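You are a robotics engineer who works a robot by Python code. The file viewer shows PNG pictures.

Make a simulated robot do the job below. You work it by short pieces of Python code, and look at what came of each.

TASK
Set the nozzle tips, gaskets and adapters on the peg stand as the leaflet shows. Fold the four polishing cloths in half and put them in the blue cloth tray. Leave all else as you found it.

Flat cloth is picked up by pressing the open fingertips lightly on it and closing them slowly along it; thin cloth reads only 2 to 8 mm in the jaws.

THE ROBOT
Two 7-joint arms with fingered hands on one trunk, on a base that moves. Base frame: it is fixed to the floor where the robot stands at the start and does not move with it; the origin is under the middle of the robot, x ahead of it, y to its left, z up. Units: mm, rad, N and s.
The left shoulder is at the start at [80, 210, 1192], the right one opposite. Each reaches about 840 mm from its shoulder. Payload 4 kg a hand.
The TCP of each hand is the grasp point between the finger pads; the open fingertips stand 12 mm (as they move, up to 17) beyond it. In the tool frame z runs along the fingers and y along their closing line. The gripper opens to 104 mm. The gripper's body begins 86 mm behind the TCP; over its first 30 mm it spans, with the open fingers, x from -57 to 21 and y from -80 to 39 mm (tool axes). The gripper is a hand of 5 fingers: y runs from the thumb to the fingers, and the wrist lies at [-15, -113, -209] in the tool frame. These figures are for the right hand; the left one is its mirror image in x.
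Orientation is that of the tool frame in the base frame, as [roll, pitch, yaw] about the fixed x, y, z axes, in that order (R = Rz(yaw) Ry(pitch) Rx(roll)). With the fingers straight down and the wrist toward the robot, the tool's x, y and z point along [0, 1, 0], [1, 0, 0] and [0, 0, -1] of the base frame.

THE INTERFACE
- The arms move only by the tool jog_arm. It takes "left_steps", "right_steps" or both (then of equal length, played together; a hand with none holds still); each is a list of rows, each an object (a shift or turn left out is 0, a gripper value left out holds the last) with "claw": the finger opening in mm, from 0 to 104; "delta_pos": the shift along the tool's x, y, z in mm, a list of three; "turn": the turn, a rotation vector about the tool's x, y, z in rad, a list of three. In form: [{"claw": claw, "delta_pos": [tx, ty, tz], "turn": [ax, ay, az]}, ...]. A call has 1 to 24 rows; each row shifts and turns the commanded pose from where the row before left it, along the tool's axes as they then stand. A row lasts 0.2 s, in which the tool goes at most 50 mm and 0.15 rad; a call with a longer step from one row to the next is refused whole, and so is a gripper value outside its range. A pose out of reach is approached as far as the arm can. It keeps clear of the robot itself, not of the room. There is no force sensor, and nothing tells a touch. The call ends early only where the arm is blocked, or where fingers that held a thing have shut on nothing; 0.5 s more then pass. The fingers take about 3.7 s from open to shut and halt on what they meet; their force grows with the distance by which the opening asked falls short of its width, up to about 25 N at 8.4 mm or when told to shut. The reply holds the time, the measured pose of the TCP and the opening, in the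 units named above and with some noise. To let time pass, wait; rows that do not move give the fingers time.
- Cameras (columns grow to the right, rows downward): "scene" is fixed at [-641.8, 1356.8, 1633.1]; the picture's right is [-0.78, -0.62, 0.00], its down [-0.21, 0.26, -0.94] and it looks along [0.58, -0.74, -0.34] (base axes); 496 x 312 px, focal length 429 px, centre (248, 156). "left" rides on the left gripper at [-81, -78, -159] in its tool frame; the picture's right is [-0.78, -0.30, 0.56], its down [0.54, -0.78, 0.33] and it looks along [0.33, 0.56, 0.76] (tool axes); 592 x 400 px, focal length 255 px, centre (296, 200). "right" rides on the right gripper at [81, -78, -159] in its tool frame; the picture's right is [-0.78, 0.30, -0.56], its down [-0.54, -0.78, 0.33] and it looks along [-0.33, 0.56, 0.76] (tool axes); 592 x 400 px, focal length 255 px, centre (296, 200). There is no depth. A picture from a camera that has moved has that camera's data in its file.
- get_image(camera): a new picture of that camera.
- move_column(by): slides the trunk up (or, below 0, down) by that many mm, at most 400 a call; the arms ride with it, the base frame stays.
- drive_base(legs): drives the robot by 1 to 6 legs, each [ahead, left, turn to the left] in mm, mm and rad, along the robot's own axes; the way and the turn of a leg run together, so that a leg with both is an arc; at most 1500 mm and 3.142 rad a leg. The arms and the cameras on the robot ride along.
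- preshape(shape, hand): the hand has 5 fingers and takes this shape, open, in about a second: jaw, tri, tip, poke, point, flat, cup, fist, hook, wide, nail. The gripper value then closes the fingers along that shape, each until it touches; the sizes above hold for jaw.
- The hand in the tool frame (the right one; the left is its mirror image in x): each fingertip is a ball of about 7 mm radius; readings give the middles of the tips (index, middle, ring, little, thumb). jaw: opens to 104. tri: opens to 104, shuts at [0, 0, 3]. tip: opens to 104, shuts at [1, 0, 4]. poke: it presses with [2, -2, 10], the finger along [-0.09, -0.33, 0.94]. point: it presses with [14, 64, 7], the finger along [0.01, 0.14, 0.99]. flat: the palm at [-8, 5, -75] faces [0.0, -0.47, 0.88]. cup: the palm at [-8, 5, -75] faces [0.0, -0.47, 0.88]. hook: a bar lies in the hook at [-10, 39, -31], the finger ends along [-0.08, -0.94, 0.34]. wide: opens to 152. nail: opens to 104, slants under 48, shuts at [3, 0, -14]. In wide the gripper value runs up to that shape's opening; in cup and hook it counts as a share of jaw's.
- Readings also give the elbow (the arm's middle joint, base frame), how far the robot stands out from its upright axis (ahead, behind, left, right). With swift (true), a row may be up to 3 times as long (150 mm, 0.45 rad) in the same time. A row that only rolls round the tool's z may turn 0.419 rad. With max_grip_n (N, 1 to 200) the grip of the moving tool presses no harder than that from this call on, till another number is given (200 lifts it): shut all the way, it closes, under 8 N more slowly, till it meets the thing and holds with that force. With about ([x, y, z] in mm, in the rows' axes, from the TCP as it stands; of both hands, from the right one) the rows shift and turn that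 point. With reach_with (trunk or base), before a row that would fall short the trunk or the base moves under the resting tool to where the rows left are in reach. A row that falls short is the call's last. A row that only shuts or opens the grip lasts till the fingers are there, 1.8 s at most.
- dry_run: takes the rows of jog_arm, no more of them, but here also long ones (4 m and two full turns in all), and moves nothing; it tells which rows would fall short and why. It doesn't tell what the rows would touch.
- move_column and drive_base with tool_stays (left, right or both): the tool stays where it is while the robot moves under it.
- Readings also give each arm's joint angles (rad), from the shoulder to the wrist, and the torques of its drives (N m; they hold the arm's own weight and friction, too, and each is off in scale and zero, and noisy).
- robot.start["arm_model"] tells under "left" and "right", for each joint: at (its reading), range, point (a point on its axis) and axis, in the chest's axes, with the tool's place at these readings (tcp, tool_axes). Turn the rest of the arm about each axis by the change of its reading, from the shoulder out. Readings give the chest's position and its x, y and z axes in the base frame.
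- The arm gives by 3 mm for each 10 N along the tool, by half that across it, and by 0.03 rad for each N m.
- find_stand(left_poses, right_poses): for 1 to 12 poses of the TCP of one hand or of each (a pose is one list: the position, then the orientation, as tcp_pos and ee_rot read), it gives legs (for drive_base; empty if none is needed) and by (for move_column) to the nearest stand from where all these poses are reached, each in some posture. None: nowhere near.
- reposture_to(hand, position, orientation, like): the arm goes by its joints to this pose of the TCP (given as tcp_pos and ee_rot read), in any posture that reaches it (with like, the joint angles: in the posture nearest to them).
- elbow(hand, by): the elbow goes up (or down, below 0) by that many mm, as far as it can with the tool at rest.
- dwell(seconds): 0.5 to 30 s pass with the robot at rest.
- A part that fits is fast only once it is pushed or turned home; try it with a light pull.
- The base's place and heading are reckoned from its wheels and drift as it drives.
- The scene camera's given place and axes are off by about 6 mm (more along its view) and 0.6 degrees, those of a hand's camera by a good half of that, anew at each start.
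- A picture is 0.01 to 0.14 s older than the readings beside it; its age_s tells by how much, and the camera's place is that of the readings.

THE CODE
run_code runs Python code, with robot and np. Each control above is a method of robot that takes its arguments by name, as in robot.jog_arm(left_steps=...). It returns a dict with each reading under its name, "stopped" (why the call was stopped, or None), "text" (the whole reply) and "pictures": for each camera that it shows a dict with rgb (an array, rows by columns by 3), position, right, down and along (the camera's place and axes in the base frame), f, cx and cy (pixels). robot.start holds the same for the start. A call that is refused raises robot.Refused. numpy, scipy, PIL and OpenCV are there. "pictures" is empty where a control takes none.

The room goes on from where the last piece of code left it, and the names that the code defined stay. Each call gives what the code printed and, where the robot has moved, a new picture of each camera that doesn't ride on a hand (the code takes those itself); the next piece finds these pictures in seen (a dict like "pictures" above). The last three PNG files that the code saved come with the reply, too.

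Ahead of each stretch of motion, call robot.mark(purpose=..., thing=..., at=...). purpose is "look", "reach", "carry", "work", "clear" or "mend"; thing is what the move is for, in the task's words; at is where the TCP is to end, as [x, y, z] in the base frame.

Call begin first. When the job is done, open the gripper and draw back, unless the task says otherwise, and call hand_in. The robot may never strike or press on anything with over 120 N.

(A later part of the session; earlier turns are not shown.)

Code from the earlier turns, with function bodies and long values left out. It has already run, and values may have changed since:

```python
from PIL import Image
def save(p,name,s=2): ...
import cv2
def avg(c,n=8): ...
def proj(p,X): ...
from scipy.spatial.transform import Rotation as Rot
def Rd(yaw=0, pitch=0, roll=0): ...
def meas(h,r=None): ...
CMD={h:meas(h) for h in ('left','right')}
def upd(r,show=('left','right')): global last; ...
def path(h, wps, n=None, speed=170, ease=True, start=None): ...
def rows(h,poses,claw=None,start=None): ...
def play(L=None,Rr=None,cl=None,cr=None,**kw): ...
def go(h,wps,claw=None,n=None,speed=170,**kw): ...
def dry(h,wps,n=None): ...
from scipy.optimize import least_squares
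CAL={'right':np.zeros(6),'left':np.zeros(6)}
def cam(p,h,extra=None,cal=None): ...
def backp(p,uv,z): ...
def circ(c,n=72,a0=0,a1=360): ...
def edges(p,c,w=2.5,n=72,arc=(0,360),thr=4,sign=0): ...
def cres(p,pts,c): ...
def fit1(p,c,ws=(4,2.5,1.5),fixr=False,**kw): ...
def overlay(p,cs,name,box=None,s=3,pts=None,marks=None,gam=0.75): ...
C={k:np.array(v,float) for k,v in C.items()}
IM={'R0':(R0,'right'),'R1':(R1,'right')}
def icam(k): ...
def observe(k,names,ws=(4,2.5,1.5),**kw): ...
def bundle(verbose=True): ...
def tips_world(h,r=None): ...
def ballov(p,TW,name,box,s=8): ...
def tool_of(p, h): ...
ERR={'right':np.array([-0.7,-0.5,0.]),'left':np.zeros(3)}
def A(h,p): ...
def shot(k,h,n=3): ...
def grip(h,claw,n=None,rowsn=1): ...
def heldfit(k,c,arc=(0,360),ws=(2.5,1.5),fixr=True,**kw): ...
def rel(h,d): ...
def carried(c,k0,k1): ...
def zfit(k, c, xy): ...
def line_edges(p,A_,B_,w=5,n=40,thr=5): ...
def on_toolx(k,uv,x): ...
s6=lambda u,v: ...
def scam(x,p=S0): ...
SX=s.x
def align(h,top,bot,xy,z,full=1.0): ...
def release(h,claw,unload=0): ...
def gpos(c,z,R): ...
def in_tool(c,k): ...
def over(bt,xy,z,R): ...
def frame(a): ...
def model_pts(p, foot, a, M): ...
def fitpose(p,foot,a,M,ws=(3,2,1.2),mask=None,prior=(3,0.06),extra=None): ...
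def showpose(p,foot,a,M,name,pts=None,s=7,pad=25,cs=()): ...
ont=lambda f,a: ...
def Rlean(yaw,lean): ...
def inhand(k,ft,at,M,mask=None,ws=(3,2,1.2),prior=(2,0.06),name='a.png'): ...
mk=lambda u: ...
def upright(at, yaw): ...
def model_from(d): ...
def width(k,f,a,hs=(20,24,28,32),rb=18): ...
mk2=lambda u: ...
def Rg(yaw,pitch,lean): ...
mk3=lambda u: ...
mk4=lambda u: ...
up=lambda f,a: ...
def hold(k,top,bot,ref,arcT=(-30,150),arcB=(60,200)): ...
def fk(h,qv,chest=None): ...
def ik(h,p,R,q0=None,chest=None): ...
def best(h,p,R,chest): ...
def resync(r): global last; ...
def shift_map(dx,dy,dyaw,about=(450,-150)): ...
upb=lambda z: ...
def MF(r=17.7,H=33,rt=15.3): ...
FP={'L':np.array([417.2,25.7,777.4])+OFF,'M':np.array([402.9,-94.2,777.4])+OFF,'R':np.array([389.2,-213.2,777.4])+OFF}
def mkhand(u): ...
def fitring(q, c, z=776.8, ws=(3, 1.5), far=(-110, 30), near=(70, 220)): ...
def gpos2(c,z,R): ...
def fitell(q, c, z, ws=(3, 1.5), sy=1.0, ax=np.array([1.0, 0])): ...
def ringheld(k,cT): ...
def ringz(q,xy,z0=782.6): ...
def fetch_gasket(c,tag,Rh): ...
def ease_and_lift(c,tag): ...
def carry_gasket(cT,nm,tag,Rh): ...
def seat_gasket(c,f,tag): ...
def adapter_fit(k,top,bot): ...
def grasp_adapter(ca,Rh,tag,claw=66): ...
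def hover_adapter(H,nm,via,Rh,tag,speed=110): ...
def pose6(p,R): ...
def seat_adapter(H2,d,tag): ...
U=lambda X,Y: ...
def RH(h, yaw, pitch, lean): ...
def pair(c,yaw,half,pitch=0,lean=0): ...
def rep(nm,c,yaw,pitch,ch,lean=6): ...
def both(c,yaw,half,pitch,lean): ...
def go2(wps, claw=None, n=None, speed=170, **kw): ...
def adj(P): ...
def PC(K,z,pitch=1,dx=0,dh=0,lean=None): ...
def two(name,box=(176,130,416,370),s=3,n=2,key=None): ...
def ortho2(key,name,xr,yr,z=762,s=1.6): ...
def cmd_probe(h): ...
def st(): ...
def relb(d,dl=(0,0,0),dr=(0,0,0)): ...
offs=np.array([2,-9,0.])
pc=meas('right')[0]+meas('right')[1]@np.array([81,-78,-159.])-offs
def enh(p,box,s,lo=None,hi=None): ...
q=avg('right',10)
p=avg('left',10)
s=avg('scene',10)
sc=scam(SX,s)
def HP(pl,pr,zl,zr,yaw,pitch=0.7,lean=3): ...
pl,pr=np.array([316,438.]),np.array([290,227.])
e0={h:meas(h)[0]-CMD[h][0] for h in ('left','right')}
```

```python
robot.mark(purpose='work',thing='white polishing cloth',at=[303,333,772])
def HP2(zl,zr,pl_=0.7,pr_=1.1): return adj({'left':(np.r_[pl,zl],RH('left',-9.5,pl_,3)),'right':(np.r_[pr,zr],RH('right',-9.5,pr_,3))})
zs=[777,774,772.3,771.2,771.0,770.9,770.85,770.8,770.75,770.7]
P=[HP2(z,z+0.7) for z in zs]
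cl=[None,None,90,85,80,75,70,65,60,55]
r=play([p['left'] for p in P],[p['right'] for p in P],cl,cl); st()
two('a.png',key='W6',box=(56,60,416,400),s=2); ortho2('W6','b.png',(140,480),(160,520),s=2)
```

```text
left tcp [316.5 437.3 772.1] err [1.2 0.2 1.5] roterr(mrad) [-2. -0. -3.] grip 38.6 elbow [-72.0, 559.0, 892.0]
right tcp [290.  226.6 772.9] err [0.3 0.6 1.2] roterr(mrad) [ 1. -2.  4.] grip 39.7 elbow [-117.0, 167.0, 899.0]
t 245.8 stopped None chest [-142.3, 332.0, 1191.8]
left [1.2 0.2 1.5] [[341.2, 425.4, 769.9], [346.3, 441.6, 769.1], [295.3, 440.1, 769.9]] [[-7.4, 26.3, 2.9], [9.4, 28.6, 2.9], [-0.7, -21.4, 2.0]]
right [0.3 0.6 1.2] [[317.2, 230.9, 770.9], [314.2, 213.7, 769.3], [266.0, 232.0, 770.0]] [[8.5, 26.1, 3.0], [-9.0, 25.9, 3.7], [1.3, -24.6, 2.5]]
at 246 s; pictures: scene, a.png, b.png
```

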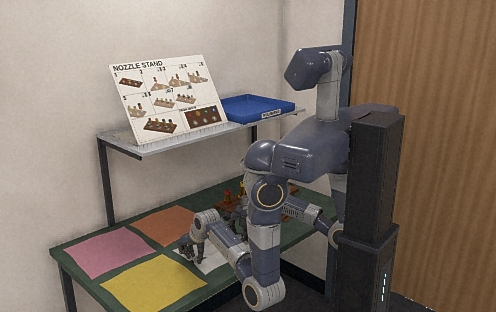

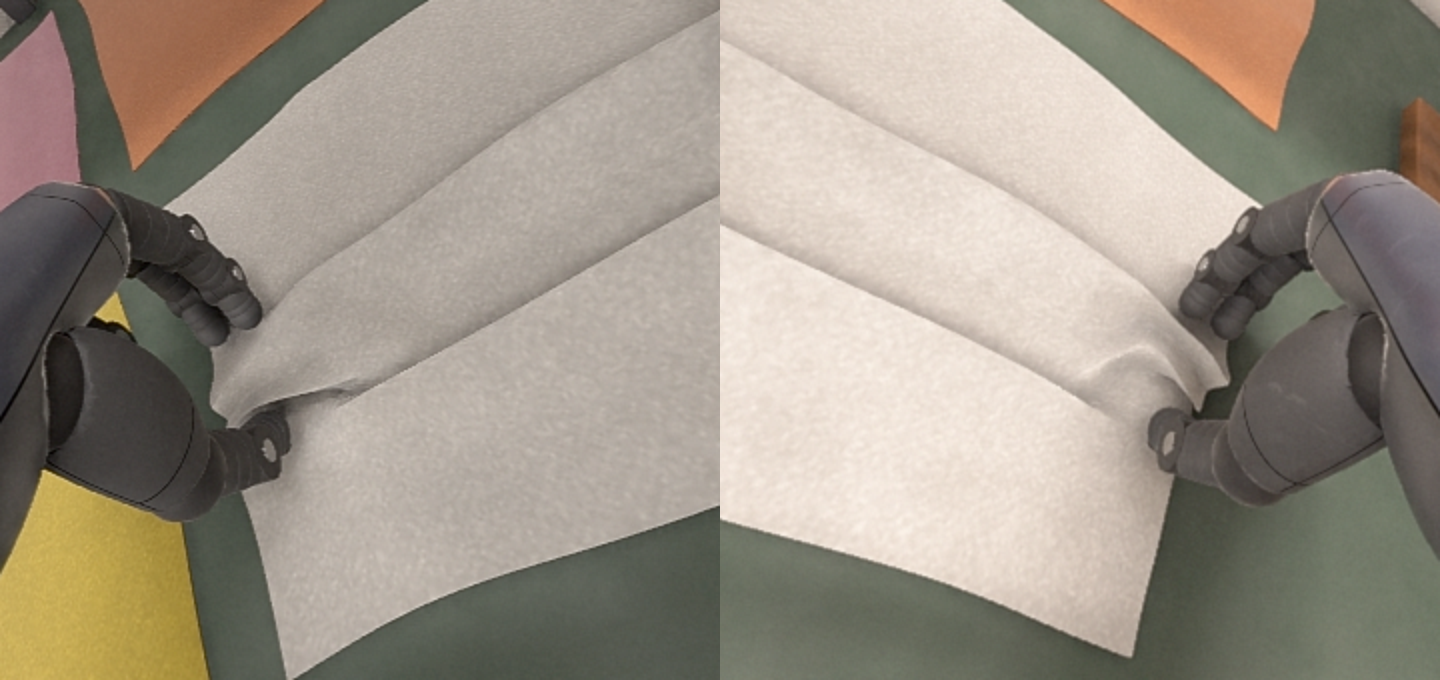

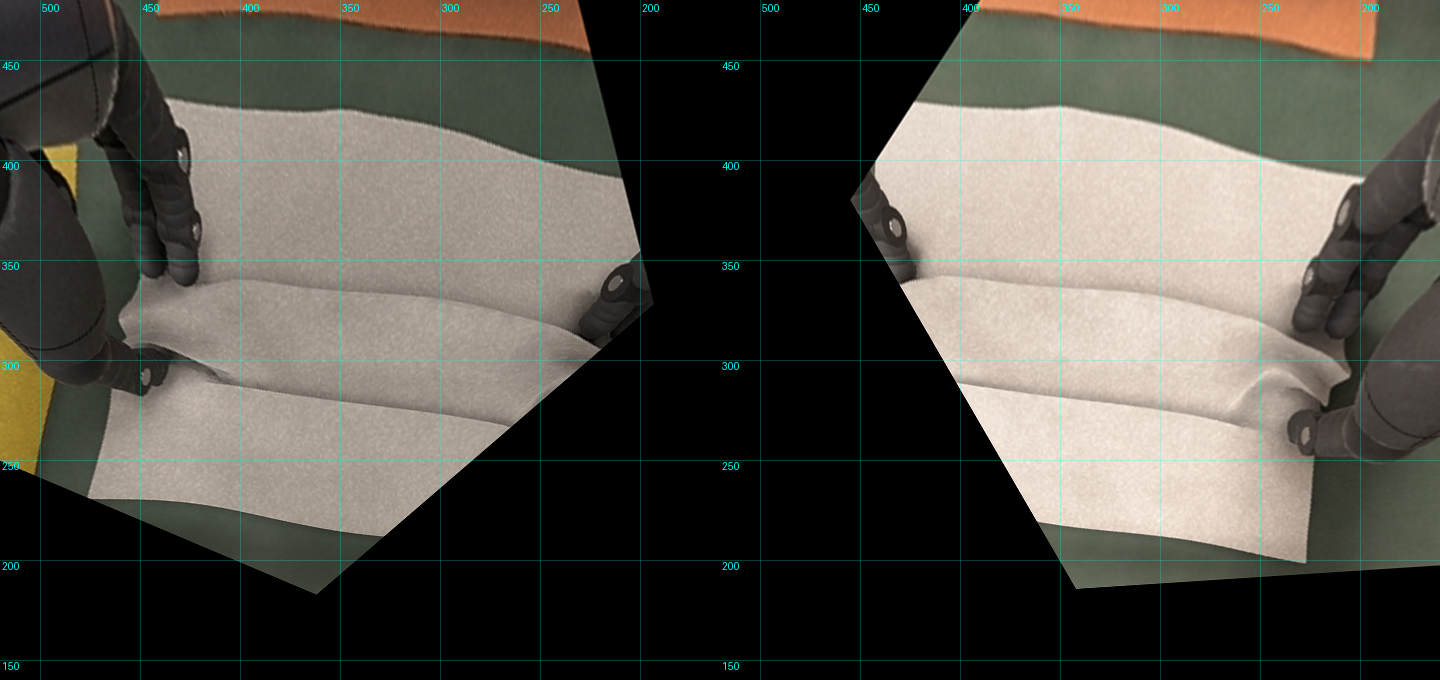

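```python
zs=[770.6,770.3,770.25,770.2,770.15,770.1,770.05,770.0,769.98,769.96]
P=[HP2(z,z+0.7,-1.2,-1.2) for z in zs]
cl=[None]+[0]*9
r=play([p['left'] for p in P],[p['right'] for p in P],cl,cl); st()
two('a.png',key='W7',box=(56,60,416,400),s=2); ortho2('W7','b.png',(140,480),(160,520),s=2)
```

```text
left tcp [316.8 437.8 771.7] err [1.5  0.7  1.84] roterr(mrad) [ 1. -1. -3.] grip 8.7 elbow [-60.0, 571.0, 893.0]
right tcp [290.  226.2 772.3] err [0.3  0.2  1.34] roterr(mrad) [-2. -1.  2.] grip 9.3 elbow [-101.0, 146.0, 895.0]
t 248.6 stopped None chest [-142.3, 332.0, 1191.8]
left [1.5 0.7 1.8] [[326.8, 428.0, 768.7], [327.2, 444.6, 767.4], [311.6, 438.1, 770.7]] [[-7.8, 11.6, 3.2], [8.7, 9.2, 3.7], [-0.5, -5.2, 1.1]]
right [0.3 0.2 1.3] [[301.2, 232.6, 769.3], [297.7, 216.3, 768.3], [284.3, 228.7, 771.7]] [[8.0, 10.1, 3.2], [-8.7, 9.3, 3.4], [1.5, -6.0, 0.8]]
at 249 s; pictures: scene, a.png, b.png
```

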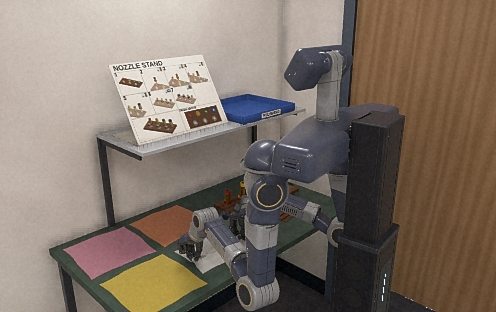

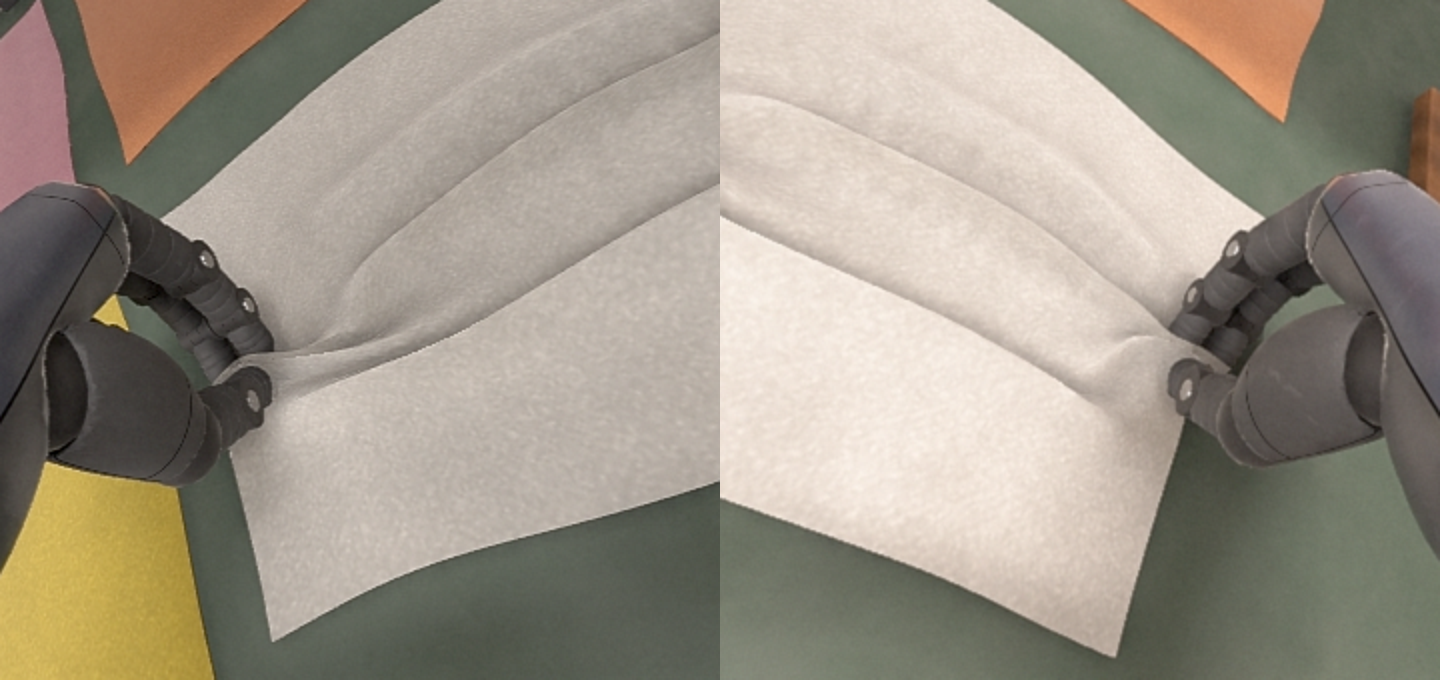

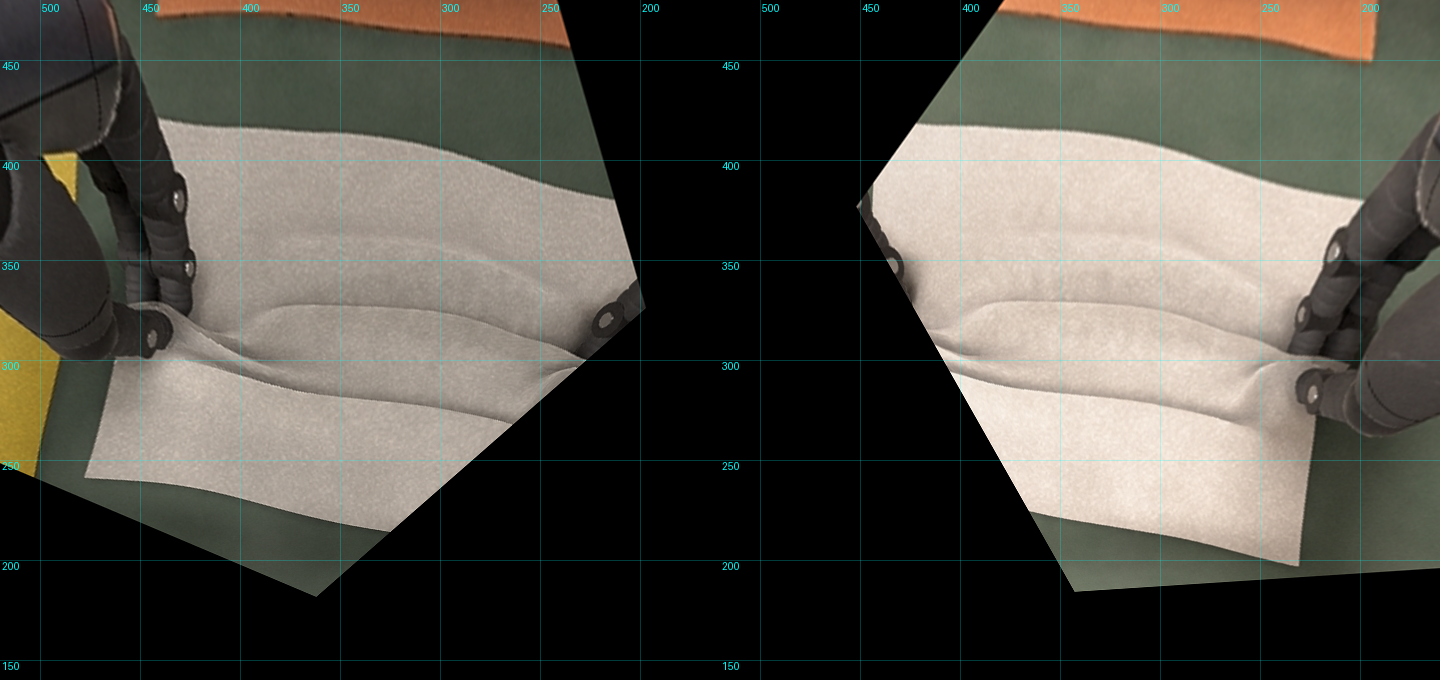

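```python
robot.mark(purpose='work',thing='white polishing cloth',at=[303,333,890])
u=np.array([np.sin(np.radians(7)),np.cos(np.radians(7)),0])
r=go2([relb(np.array([0,0,50.]),0.5*u,-0.5*u),relb(np.array([8,0,120.]),2*u,-2*u)],speed=90); st()
two('a.png',key='W8',box=(0,0,416,400),s=1.8)
s=avg('scene',6); Image.fromarray(s['rgb']).crop((150,175,270,295)).resize((1080,1080),Image.LANCZOS).save('b.png')
```

```text
left tcp [324.3 439.1 889.8] err [ 0.76  0.01 -0.06] roterr(mrad) [ 4.  1. -3.] grip 7.5 elbow [28.0, 625.0, 918.0]
right tcp [297.9 224.1 890.9] err [ 0.44  0.09 -0.06] roterr(mrad) [-1.  4.  1.] grip 7.8 elbow [30.0, 34.0, 920.0]
t 250.9 stopped None chest [-141.1, 331.9, 1192.1]
left [ 0.8  0.  -0.1] [[333.5, 428.9, 885.6], [334.5, 446.2, 886.4], [319.1, 439.4, 888.8]] [[-8.3, 10.9, 4.4], [8.9, 8.9, 2.8], [-0.5, -5.2, 1.1]]
right [ 0.4  0.1 -0.1] [[309.1, 230.5, 887.9], [305.9, 215.0, 887.4], [292.1, 227.1, 889.7]] [[8.0, 10.1, 3.2], [-7.8, 9.5, 2.9], [1.9, -6.2, 1.5]]
at 252 s; pictures: scene, a.png, b.png
```

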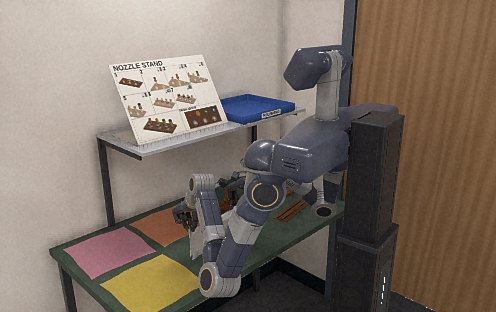

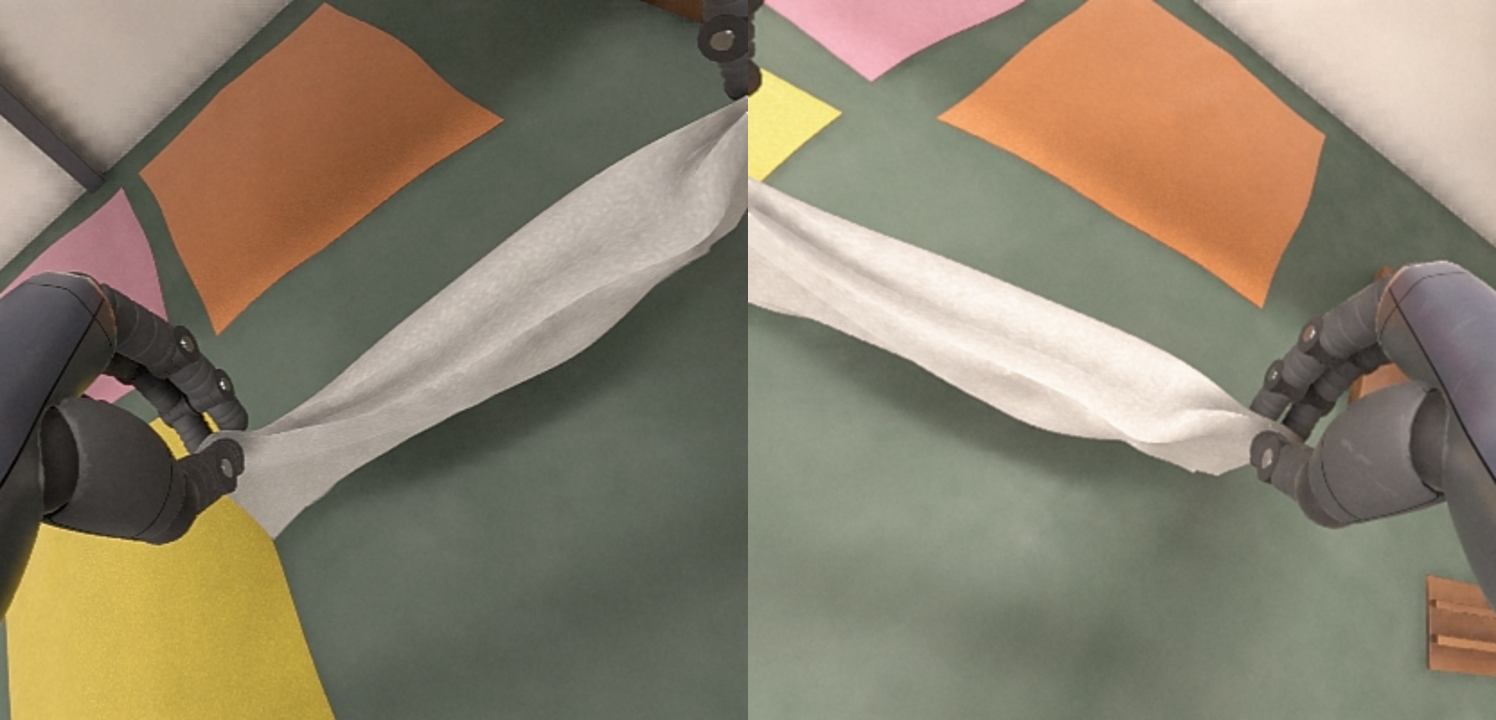

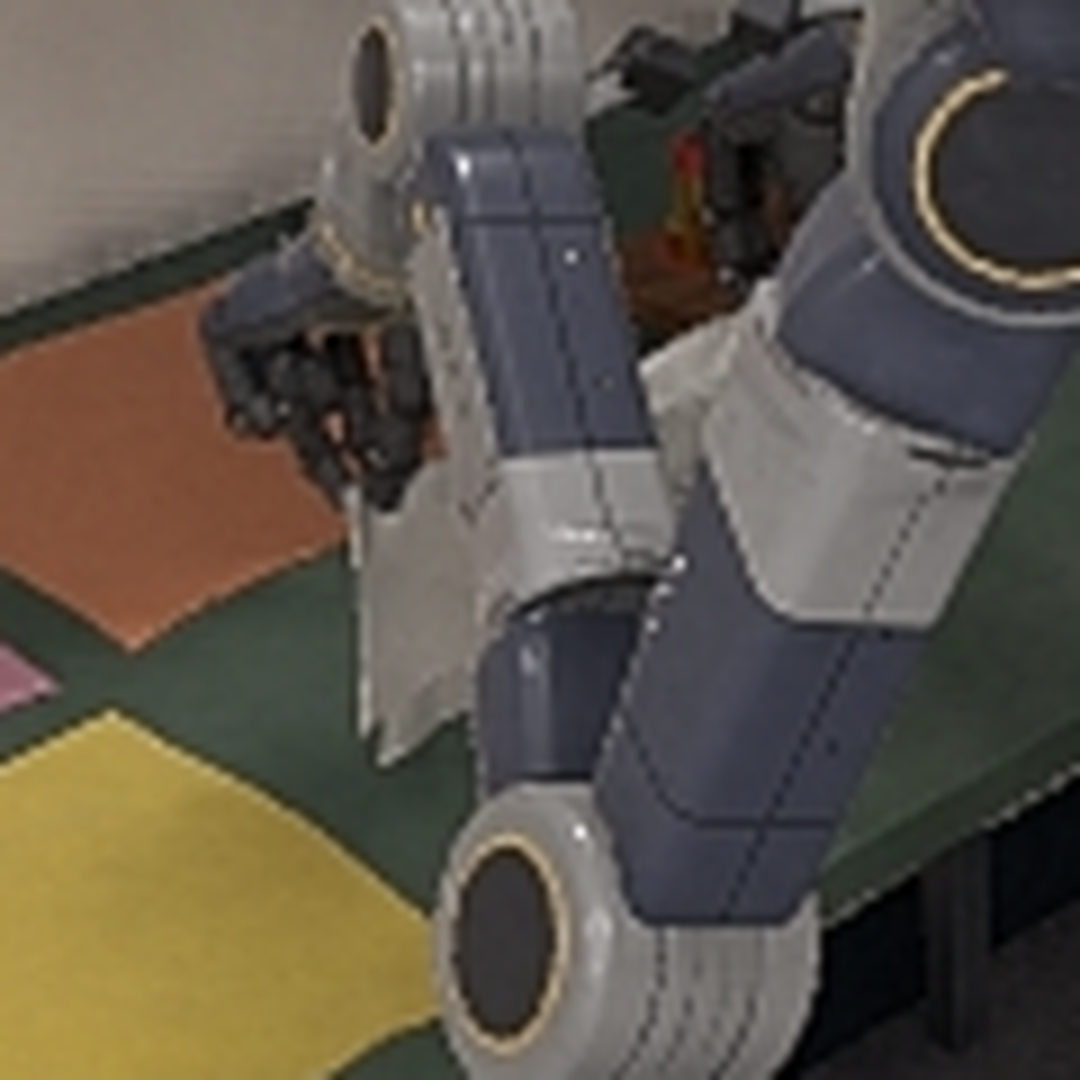

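```python
def pairframe():
    l,r_=CMD['left'][0],CMD['right'][0]; c=(l+r_)/2; d=l-r_; yaw=np.degrees(np.arctan2(-d[0],d[1])); Z=Rot.from_euler('z',yaw,degrees=True).as_matrix()
    return dict(yaw=yaw,c=c,rel={h:(Z.T@(CMD[h][0]-c),Z.T@CMD[h][1]) for h in ('left','right')})
def PF(F,c,yaw,pitch=0,dh=0):
    Q=(Rot.from_euler('z',yaw,degrees=True)*Rot.from_euler('y',-pitch,degrees=True)).as_matrix()
    return {h:(np.array(c,float)+Q@(F['rel'][h][0]*[1,1,0]+[0,dh*(1 if h=='left' else -1),0]),Q@F['rel'][h][1]) for h in ('left','right')}
def dry2(wps,n=None,speed=170):
    if n is None: n=max(len(path(h,[w[h] for w in wps],None,speed)) for h in ('left','right'))
    d=robot.dry_run(**{h+'_steps':rows(h,path(h,[w[h] for w in wps],n)) for h in ('left','right')}); t=d['text'].split('left fingertips')[0]; print(n,t); return 'every row is in reach' in t
F=pairframe(); print(F['yaw'],F['c'])
W=[PF(F,(318,300,1035),-5.6,15)]
if dry2(W,speed=140):
    robot.mark(purpose='carry',thing='white polishing cloth',at=[318,300,1305])
    r=go2(W,speed=140)
    if not r['stopped']:
        r=robot.move_column(by=268); resync(r); print(r['left_grip_width'],r['right_grip_width'])
        save(shot('T0l','left',4),'a.png',2); save(shot('T0r','right',4),'b.png',2)
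```

```text
-6.916048516766141 [310.5  331.55 890.41]
7 every row is in reach

left tcp [ 329.2  407.6 1035.3] err [ 0.63 -0.21  0.3 ] roterr(mrad) [ 1.  5. -0.] grip 7.5 elbow [123.0, 628.0, 972.0]
right tcp [ 307.8  192.1 1035.2] err [ 0.37 -0.09  0.2 ] roterr(mrad) [ 1.  1. -1.] grip 7.8 elbow [108.0, 8.0, 972.0]
t 254.0 stopped None chest [-140.8, 331.7, 1191.3]
base [-144.6, 335.4, 0.001] stopped None L [330.7, 407.7, 1301.9] [2.907, 0.039, 1.417] R [308.3, 192.3, 1302.1] [2.904, -0.063, 1.441] chest [-139.8, 331.7, 1460.0]
7.5 7.8
at 259 s; pictures: scene, a.png, b.png
```

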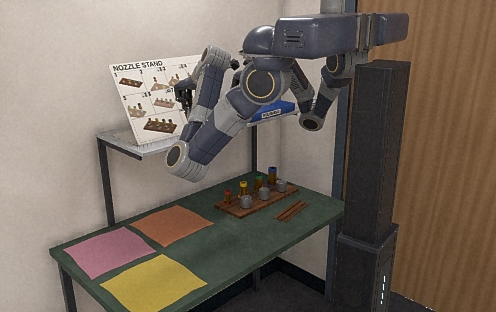

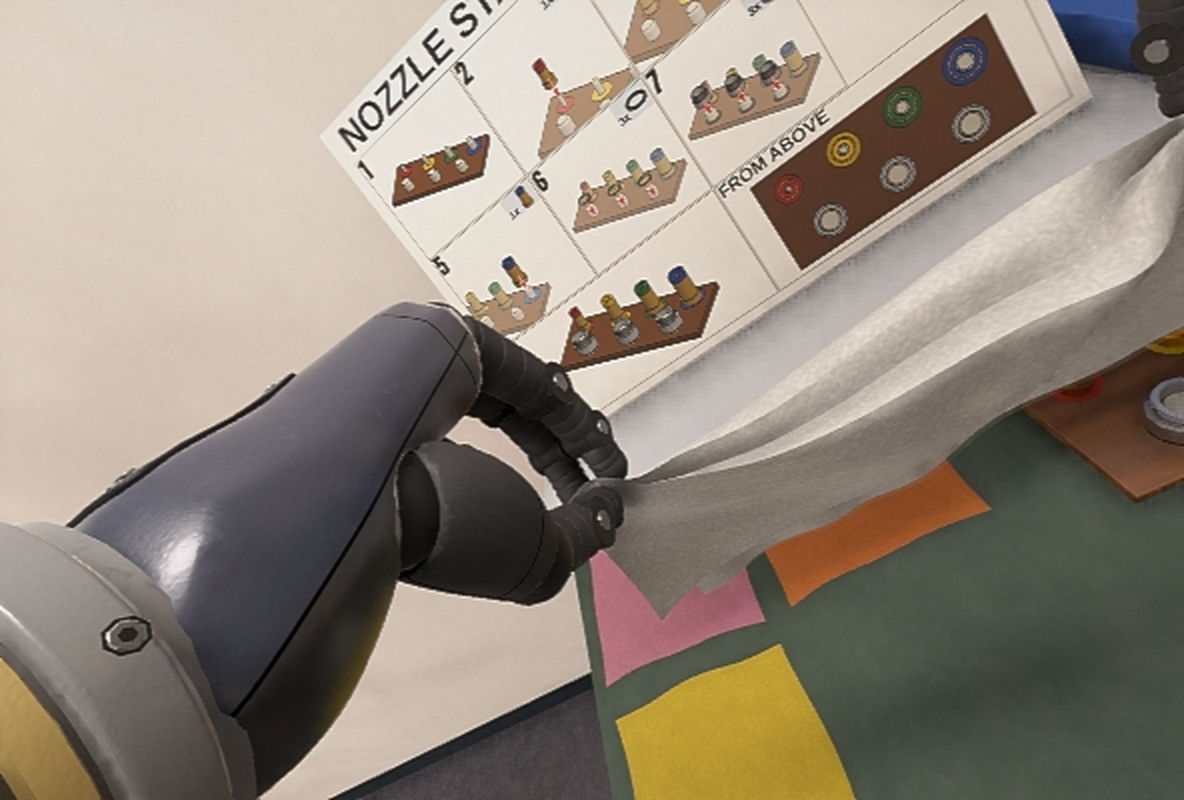

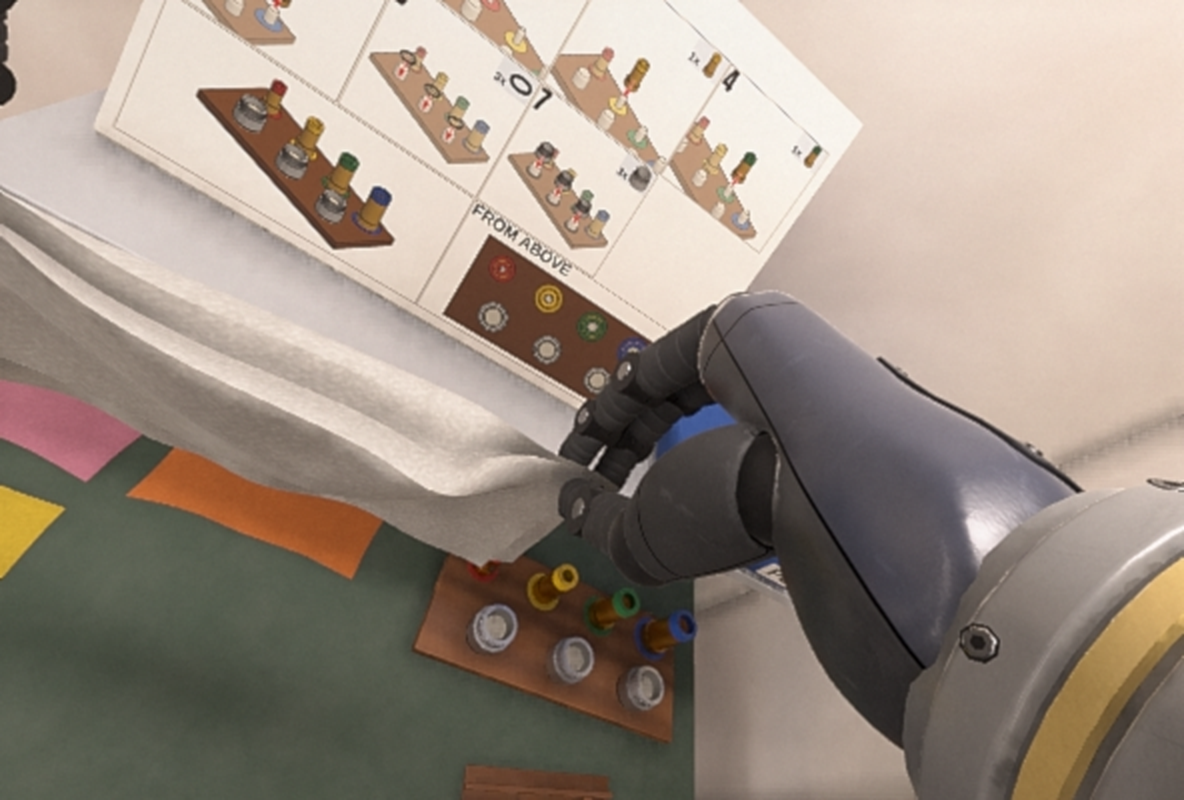

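```python
pr_=avg('right',16); pl_=avg('left',16); IM['T0r']=(pr_,'right'); IM['T0l']=(pl_,'left')
qr,ql=icam('T0r'),icam('T0l')
def rect(q,o,ex,ey,w,h,s):
    X,Y=np.meshgrid(np.arange(0,w,1/s),np.arange(0,h,1/s)); Wd=o+X[...,None]*ex+Y[...,None]*ey
    uv=proj(q,Wd).astype(np.float32); return cv2.remap(q['rgb'],uv[...,0],uv[...,1],cv2.INTER_LANCZOS4)
H_=lambda X,Y:np.array([(X+.5)/2-.5,(Y+.5)/2-.5])
def tri2(a,b):
    A_=np.zeros((3,3));B_=np.zeros(3)
    for q,uv in (a,b):
        d=q['along']+(uv[0]-q['cx'])/q['f']*q['right']+(uv[1]-q['cy'])/q['f']*q['down']; d/=np.linalg.norm(d); M=np.eye(3)-np.outer(d,d); A_+=M;B_+=M@q['position']
    x=np.linalg.solve(A_,B_); return x,[np.round(proj(q,x[None])[0]-uv,1) for q,uv in (a,b)]
pts={'fa_TL':((750,186),(491,236)),'fa_BL':((802,270),(442,313)),'div':((780,291),(416,303)),'blue':((965,62),(632,352))}
for k,(a,b) in pts.items(): print(k,tri2((ql,H_(*a)),(qr,H_(*b))))
Image.fromarray(pr_['rgb']).crop((85,10,345,140)).resize((1560,780),Image.LANCZOS).save('a.png')
Image.fromarray(pl_['rgb']).crop((230,0,430,200)).resize((1200,1200),Image.LANCZOS).save('b.png')
```

```text
fa_TL (array([ 528.79,  245.64, 1236.66]), [array([-0.1, -0.2]), array([-0.1,  0.2])])
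fa_BL (array([ 488.87,  252.39, 1183.75]), [array([-0.7, -1.1]), array([-0.7,  1.1])])
div (array([ 492.43,  270.87, 1177.82]), [array([-0.8, -1.2]), array([-0.7,  1.2])])
blue (array([ 492.39,  117.81, 1231.4 ]), [array([-0.8, -1.4]), array([-0.7,  1. ])])
at 259 s; pictures: a.png, b.png
```

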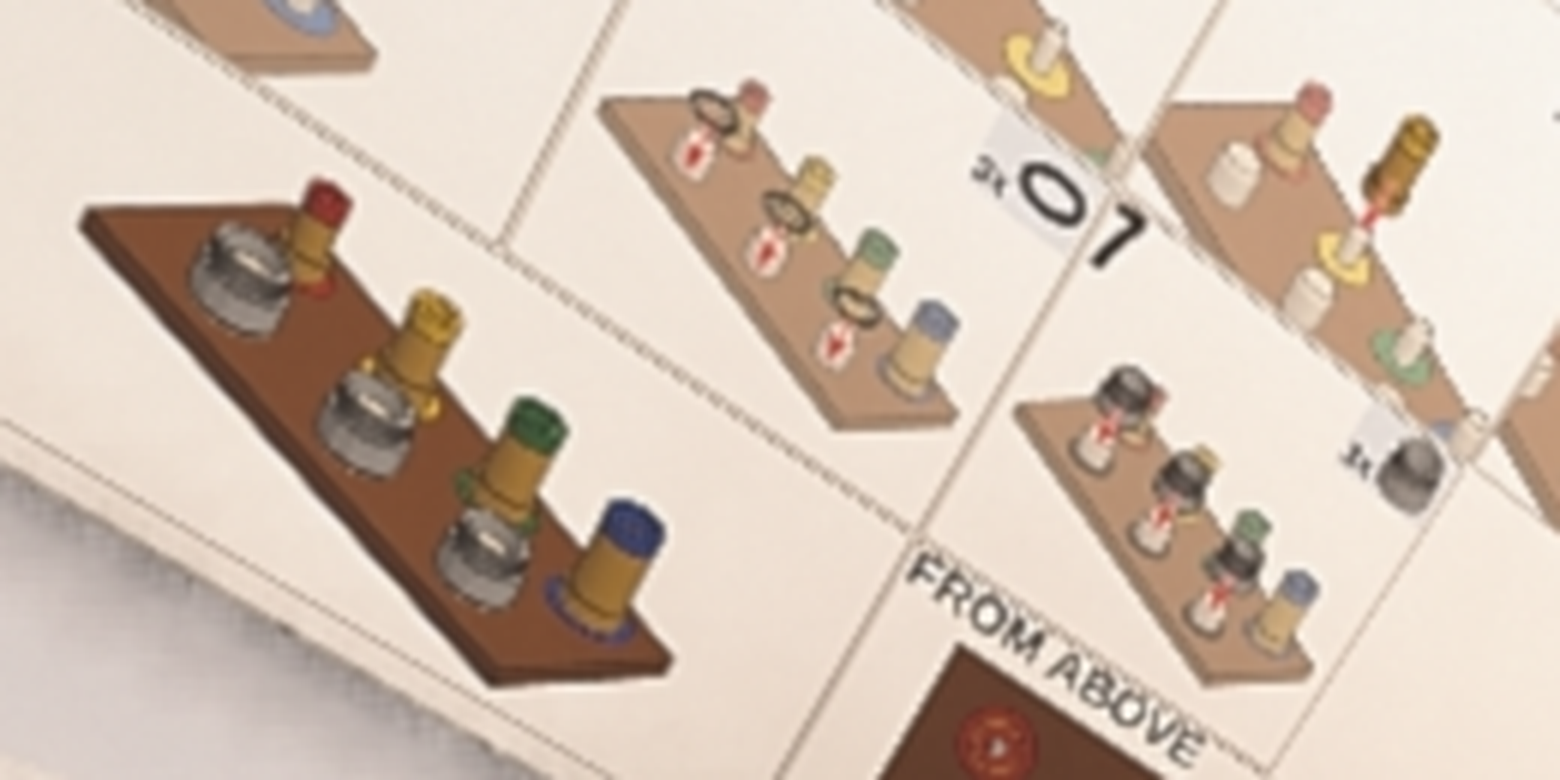

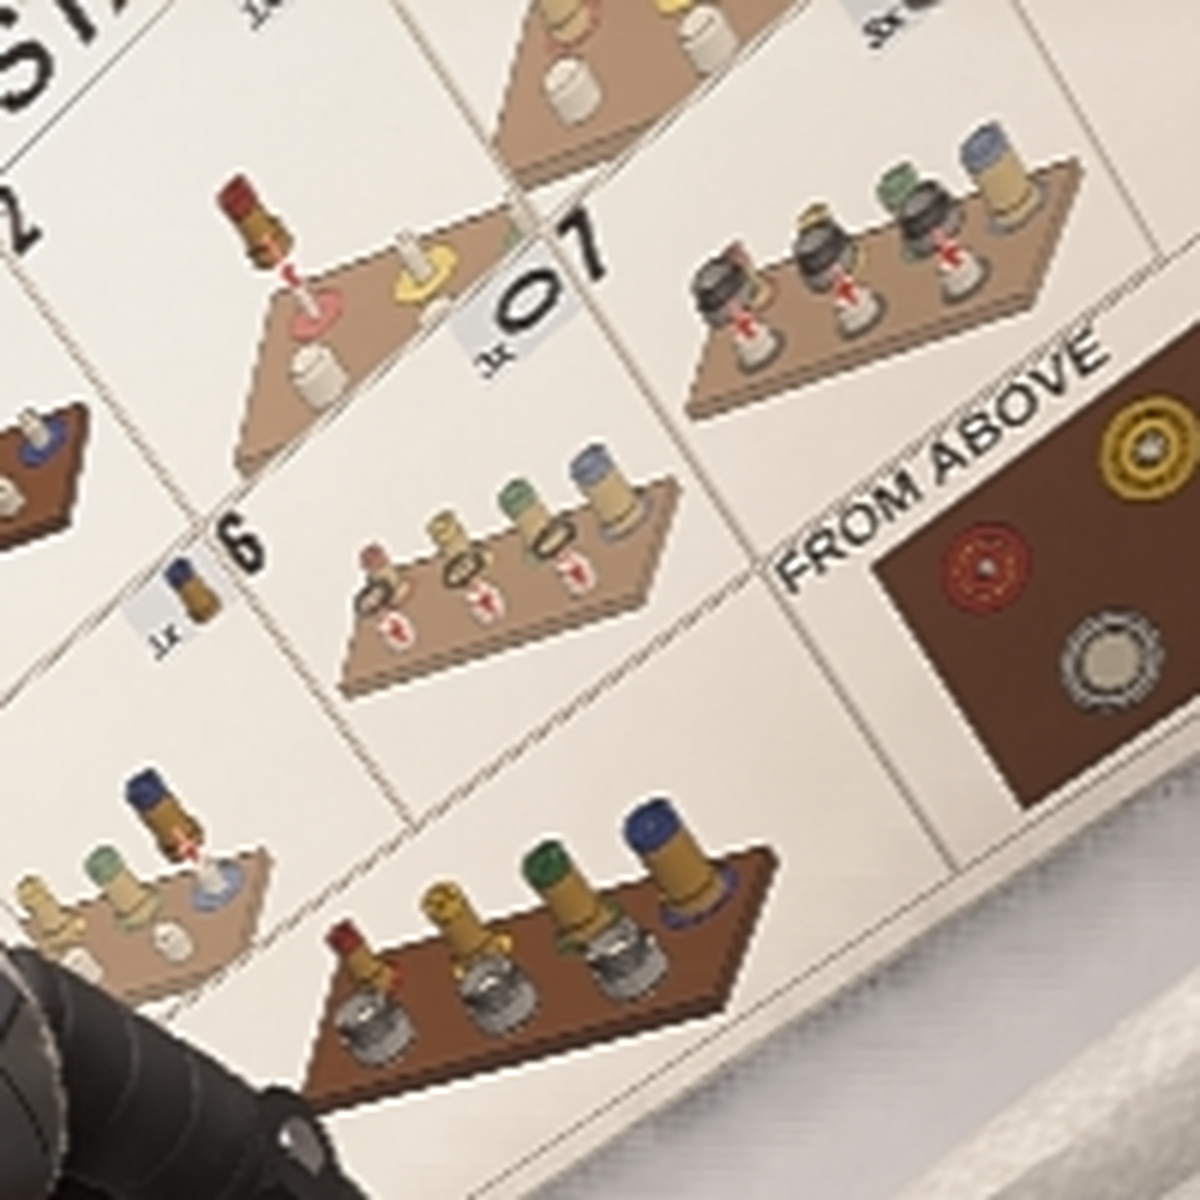

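```python
Pl=np.array([tri2((ql,H_(*a)),(qr,H_(*b)))[0] for a,b in pts.values()]); c0=Pl.mean(0); nrm=np.linalg.svd(Pl-c0)[2][2]
def onplane(q,uv):
    d=q['along']+(uv[0]-q['cx'])/q['f']*q['right']+(uv[1]-q['cy'])/q['f']*q['down']; return q['position']+d*((c0-q['position'])@nrm)/(d@nrm)
print('BR',onplane(ql,H_(1090,98)),'TR',onplane(qr,H_(862,125)),'BL',onplane(qr,H_(95,128)),'TL',onplane(ql,H_(319,135)))
robot.mark(purpose='carry',thing='white polishing cloth',at=[318,-30,1302])
r=robot.drive_base(legs=[[0,-330,0]]); resync(r); print(r['left_grip_width'],r['right_grip_width'])
save(shot('T1l','left',6),'a.png',2); save(shot('T1r','right',6),'b.png',2)
```

```text
BR [ 448.94   84.46 1185.51] TR [ 620.5    46.39 1425.37] BL [ 530.86  484.49 1158.4 ] TL [ 728.39  473.94 1423.31]
base [-146.1, 17.3, 0.001] stopped None L [329.1, 96.5, 1302.8] [2.901, 0.039, 1.418] R [307.2, -119.0, 1303.1] [2.902, -0.059, 1.444] chest [-141.0, 19.7, 1460.0]
7.5 7.8
at 262 s; pictures: scene, a.png, b.png
```

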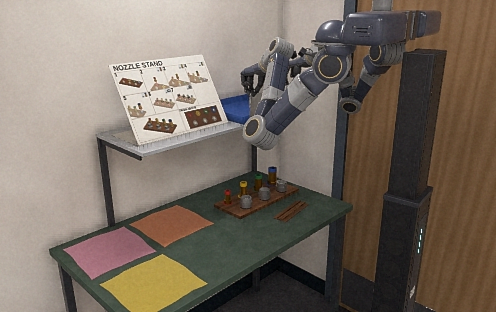

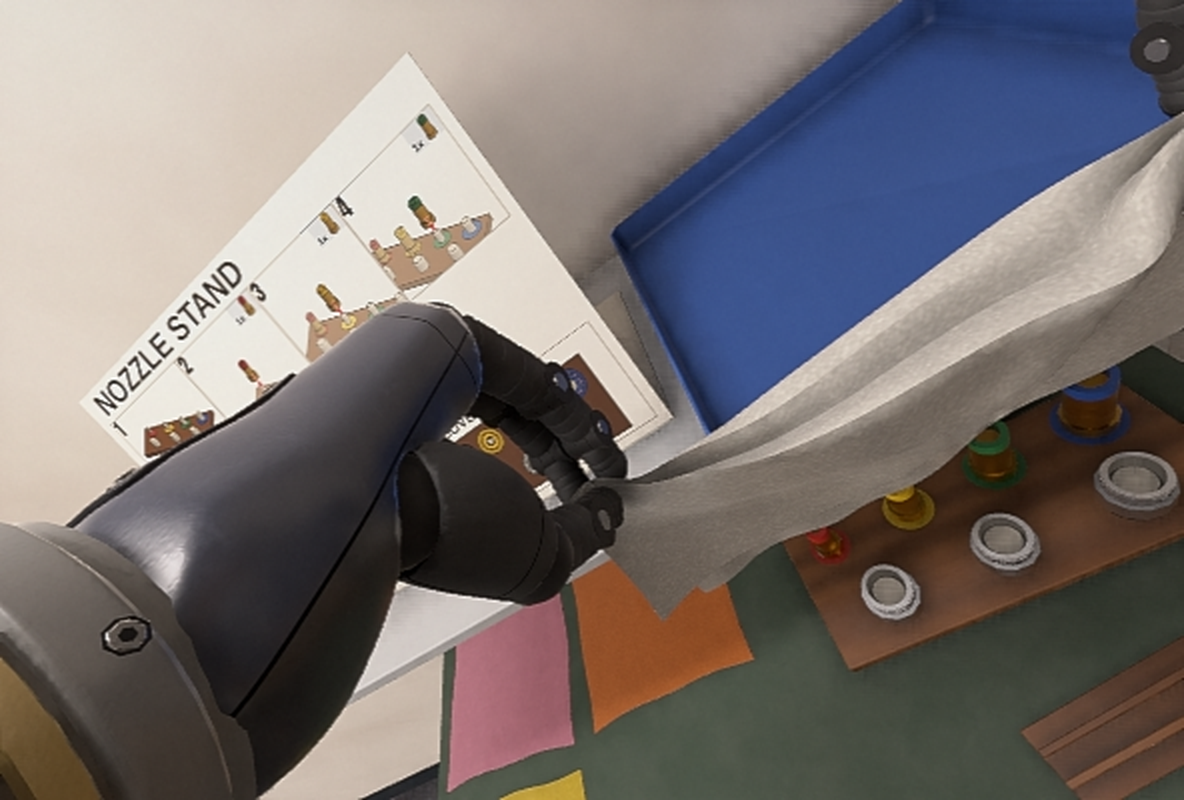

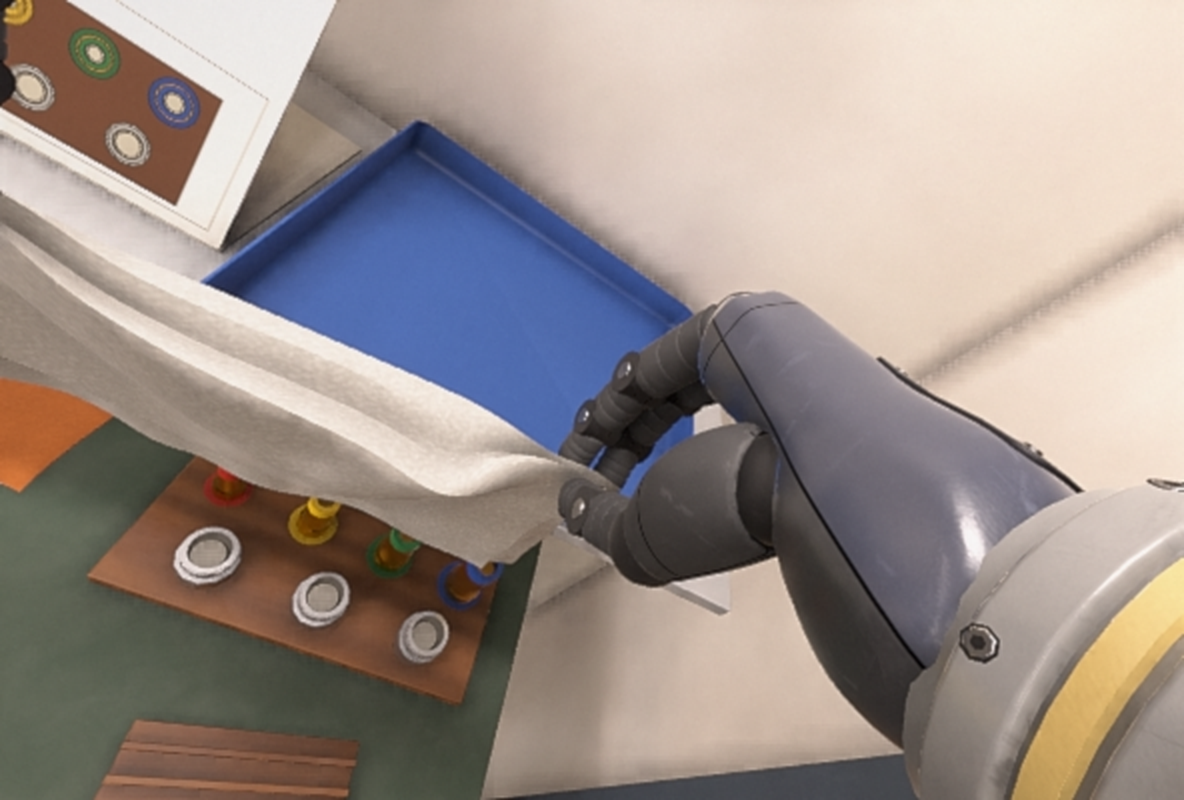

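```python
def sub(k,X,Y,w=3):
    g=cv2.cvtColor(IM[k][0]['rgb'],cv2.COLOR_RGB2GRAY).astype(np.float32); c=np.array([[H_(X,Y)]],np.float32)
    cv2.cornerSubPix(g,c,(w,w),(-1,-1),(3,40,0.01)); d=c[0,0]-H_(X,Y)
    return c[0,0].astype(float) if np.abs(d).max()<1.5 else H_(X,Y)
# (left key,uv),(right key,uv), z if known
cor=[(('W0l',595,361),('W0r',238,140),762),(('W0l',573,338),('W0r',258,108),762),(('W0l',914,95),('W0r',624,316),762),
     (('T1l',611,236),('T1r',419,120),None),(('T1l',673,417),('T1r',220,249),None),(('T1l',853,668),('T1r',88,576),777),(('T1l',752,659),('T1r',20,491),762),
     (('T0l',750,186),('T0r',491,236),None),(('T0l',802,270),('T0r',442,313),None),(('T0l',790,605),('T0r',128,495),762),(('T0l',991,509),('T0r',352,577),762),(('T0l',780,645),('T0r',63,509),762),(('T0l',765,620),('T0r',89,480),762),(('T0l',1135,500),('T0r',414,649),777)]
obs=[((a[0],sub(*a)),(b[0],sub(*b)),z) for a,b,z in cor]
def resid(c):
    out=[]
    for (kl,ul),(kr,ur),z in obs:
        ql=cam(IM[kl][0],'left',cal=c); qr=icam(kr)
        if z is None: X=tri2((ql,ul),(qr,ur))[0]
        else: X=backp(qr,ur,z)[0]
        out+=list(proj(ql,X[None])[0]-ul)
    return np.r_[out,c[:3]/0.006*0.4,c[3:]/3*0.4]
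s_=least_squares(resid,np.zeros(6),loss='soft_l1',f_scale=0.6); print(s_.x.round(4),np.round(s_.fun,1))
CAL['left']=s_.x
ql,qr=icam('T1l'),icam('T1r')
print('RL top',tri2((ql,obs[3][0][1]),(qr,obs[3][1][1]))); print('leaf BR',tri2((ql,obs[4][0][1]),(qr,obs[4][1][1])))
print('leaf TR',tri2((ql,sub('T1l',408,53)),(icam('T0r'),sub('T0r',862,125))))
a=enh(IM['T1l'][0],(290,90,350,150),10,0,150); b=enh(IM['T1r'][0],(180,45,240,105),10,0,180); c=enh(IM['T1l'][0],(430,0,490,60),10,0,150)
I=Image.new('RGB',(1800,600)); I.paste(a,(0,0)); I.paste(b,(600,0)); I.paste(c,(1200,0)); I.save('a.png')
```

```text
[ 0.   -0.01 -0.01  1.83  0.9   3.22] [-0.2 -0.1  0.1  0.2  0.2  0.1 -0.1 -0.1 -0.  -0.   0.2 -0.1  0.2  0.2  0.3  0.4 -0.2 -0.3 -0.3  0.1  0.3  0.4  0.   0.1 -0.1 -1.2 -0.2 -0.5  0.3
 -0.5 -0.5  0.2  0.1  0.4]
RL top (array([ 710.4 ,   20.58, 1192.15]), [array([-0.1, -0.1]), array([-0.1,  0.2])])
leaf BR (array([ 472.42,   71.62, 1164.67]), [array([-0., -0.]), array([-0.,  0.])])
leaf TR (array([ 604.96,   54.59, 1426.38]), [array([-0.1, -0.1]), array([-0.1,  0.1])])
at 262 s; pictures: a.png
```

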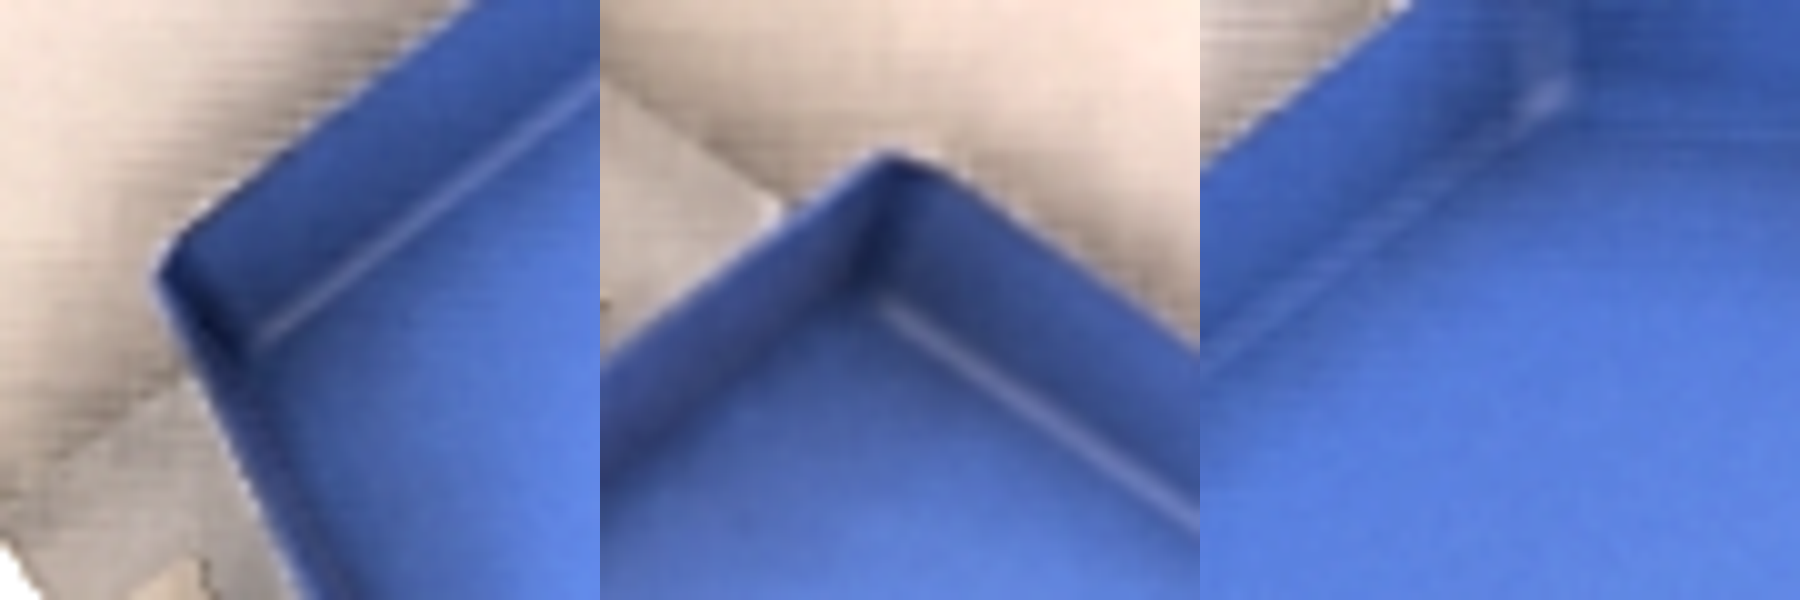

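```python
Z=lambda X,Y,x0,y0:np.array([x0+(X+.5)/10-.5,y0+(Y+.5)/10-.5])
print('floor RL',tri2((ql,Z(250,362,290,90)),(qr,Z(868-600,300,180,45))))
ortho2('T1','a.png',(340,760),(-360,120),z=1192,s=1.6)
r_=backp(qr,H_(728,611),1158); print('shelf FR',r_)
sc=scam(SX,IM['scene2'][0])
for nm,(X,Y),z in [('FLt',(921,467),1192),('FRt',(1228,377),1192),('RRt',(947,323),1192)]: print(nm,backp(sc,U(X,Y),z))
# map offset now
for k in ['dR','dY']:
    print(k,C[k])
ca_=[fit1(qr,[*FP[k][:2],822,18.55],(4,2.5,1.5),fixr=True)[0] for k in 'LM']; print(ca_)
```

```text
floor RL (array([ 717.35,   16.17, 1158.6 ]), [array([-0.3, -0.3]), array([-0.2,  0.4])])
shelf FR [[ 354.59 -347.86 1158.  ]]
FLt [[ 390.98   70.4  1192.  ]]
FRt [[ 371.98 -277.38 1192.  ]]
RRt [[ 667.2  -309.48 1192.  ]]
dR [506.33  43.33 777.37  23.56]
dY [494.91 -56.19 777.33  26.59]
[array([419.31,  24.46, 822.  ,  18.55]), array([409.9 , -96.16, 822.  ,  18.55])]
at 262 s; pictures: a.png
```

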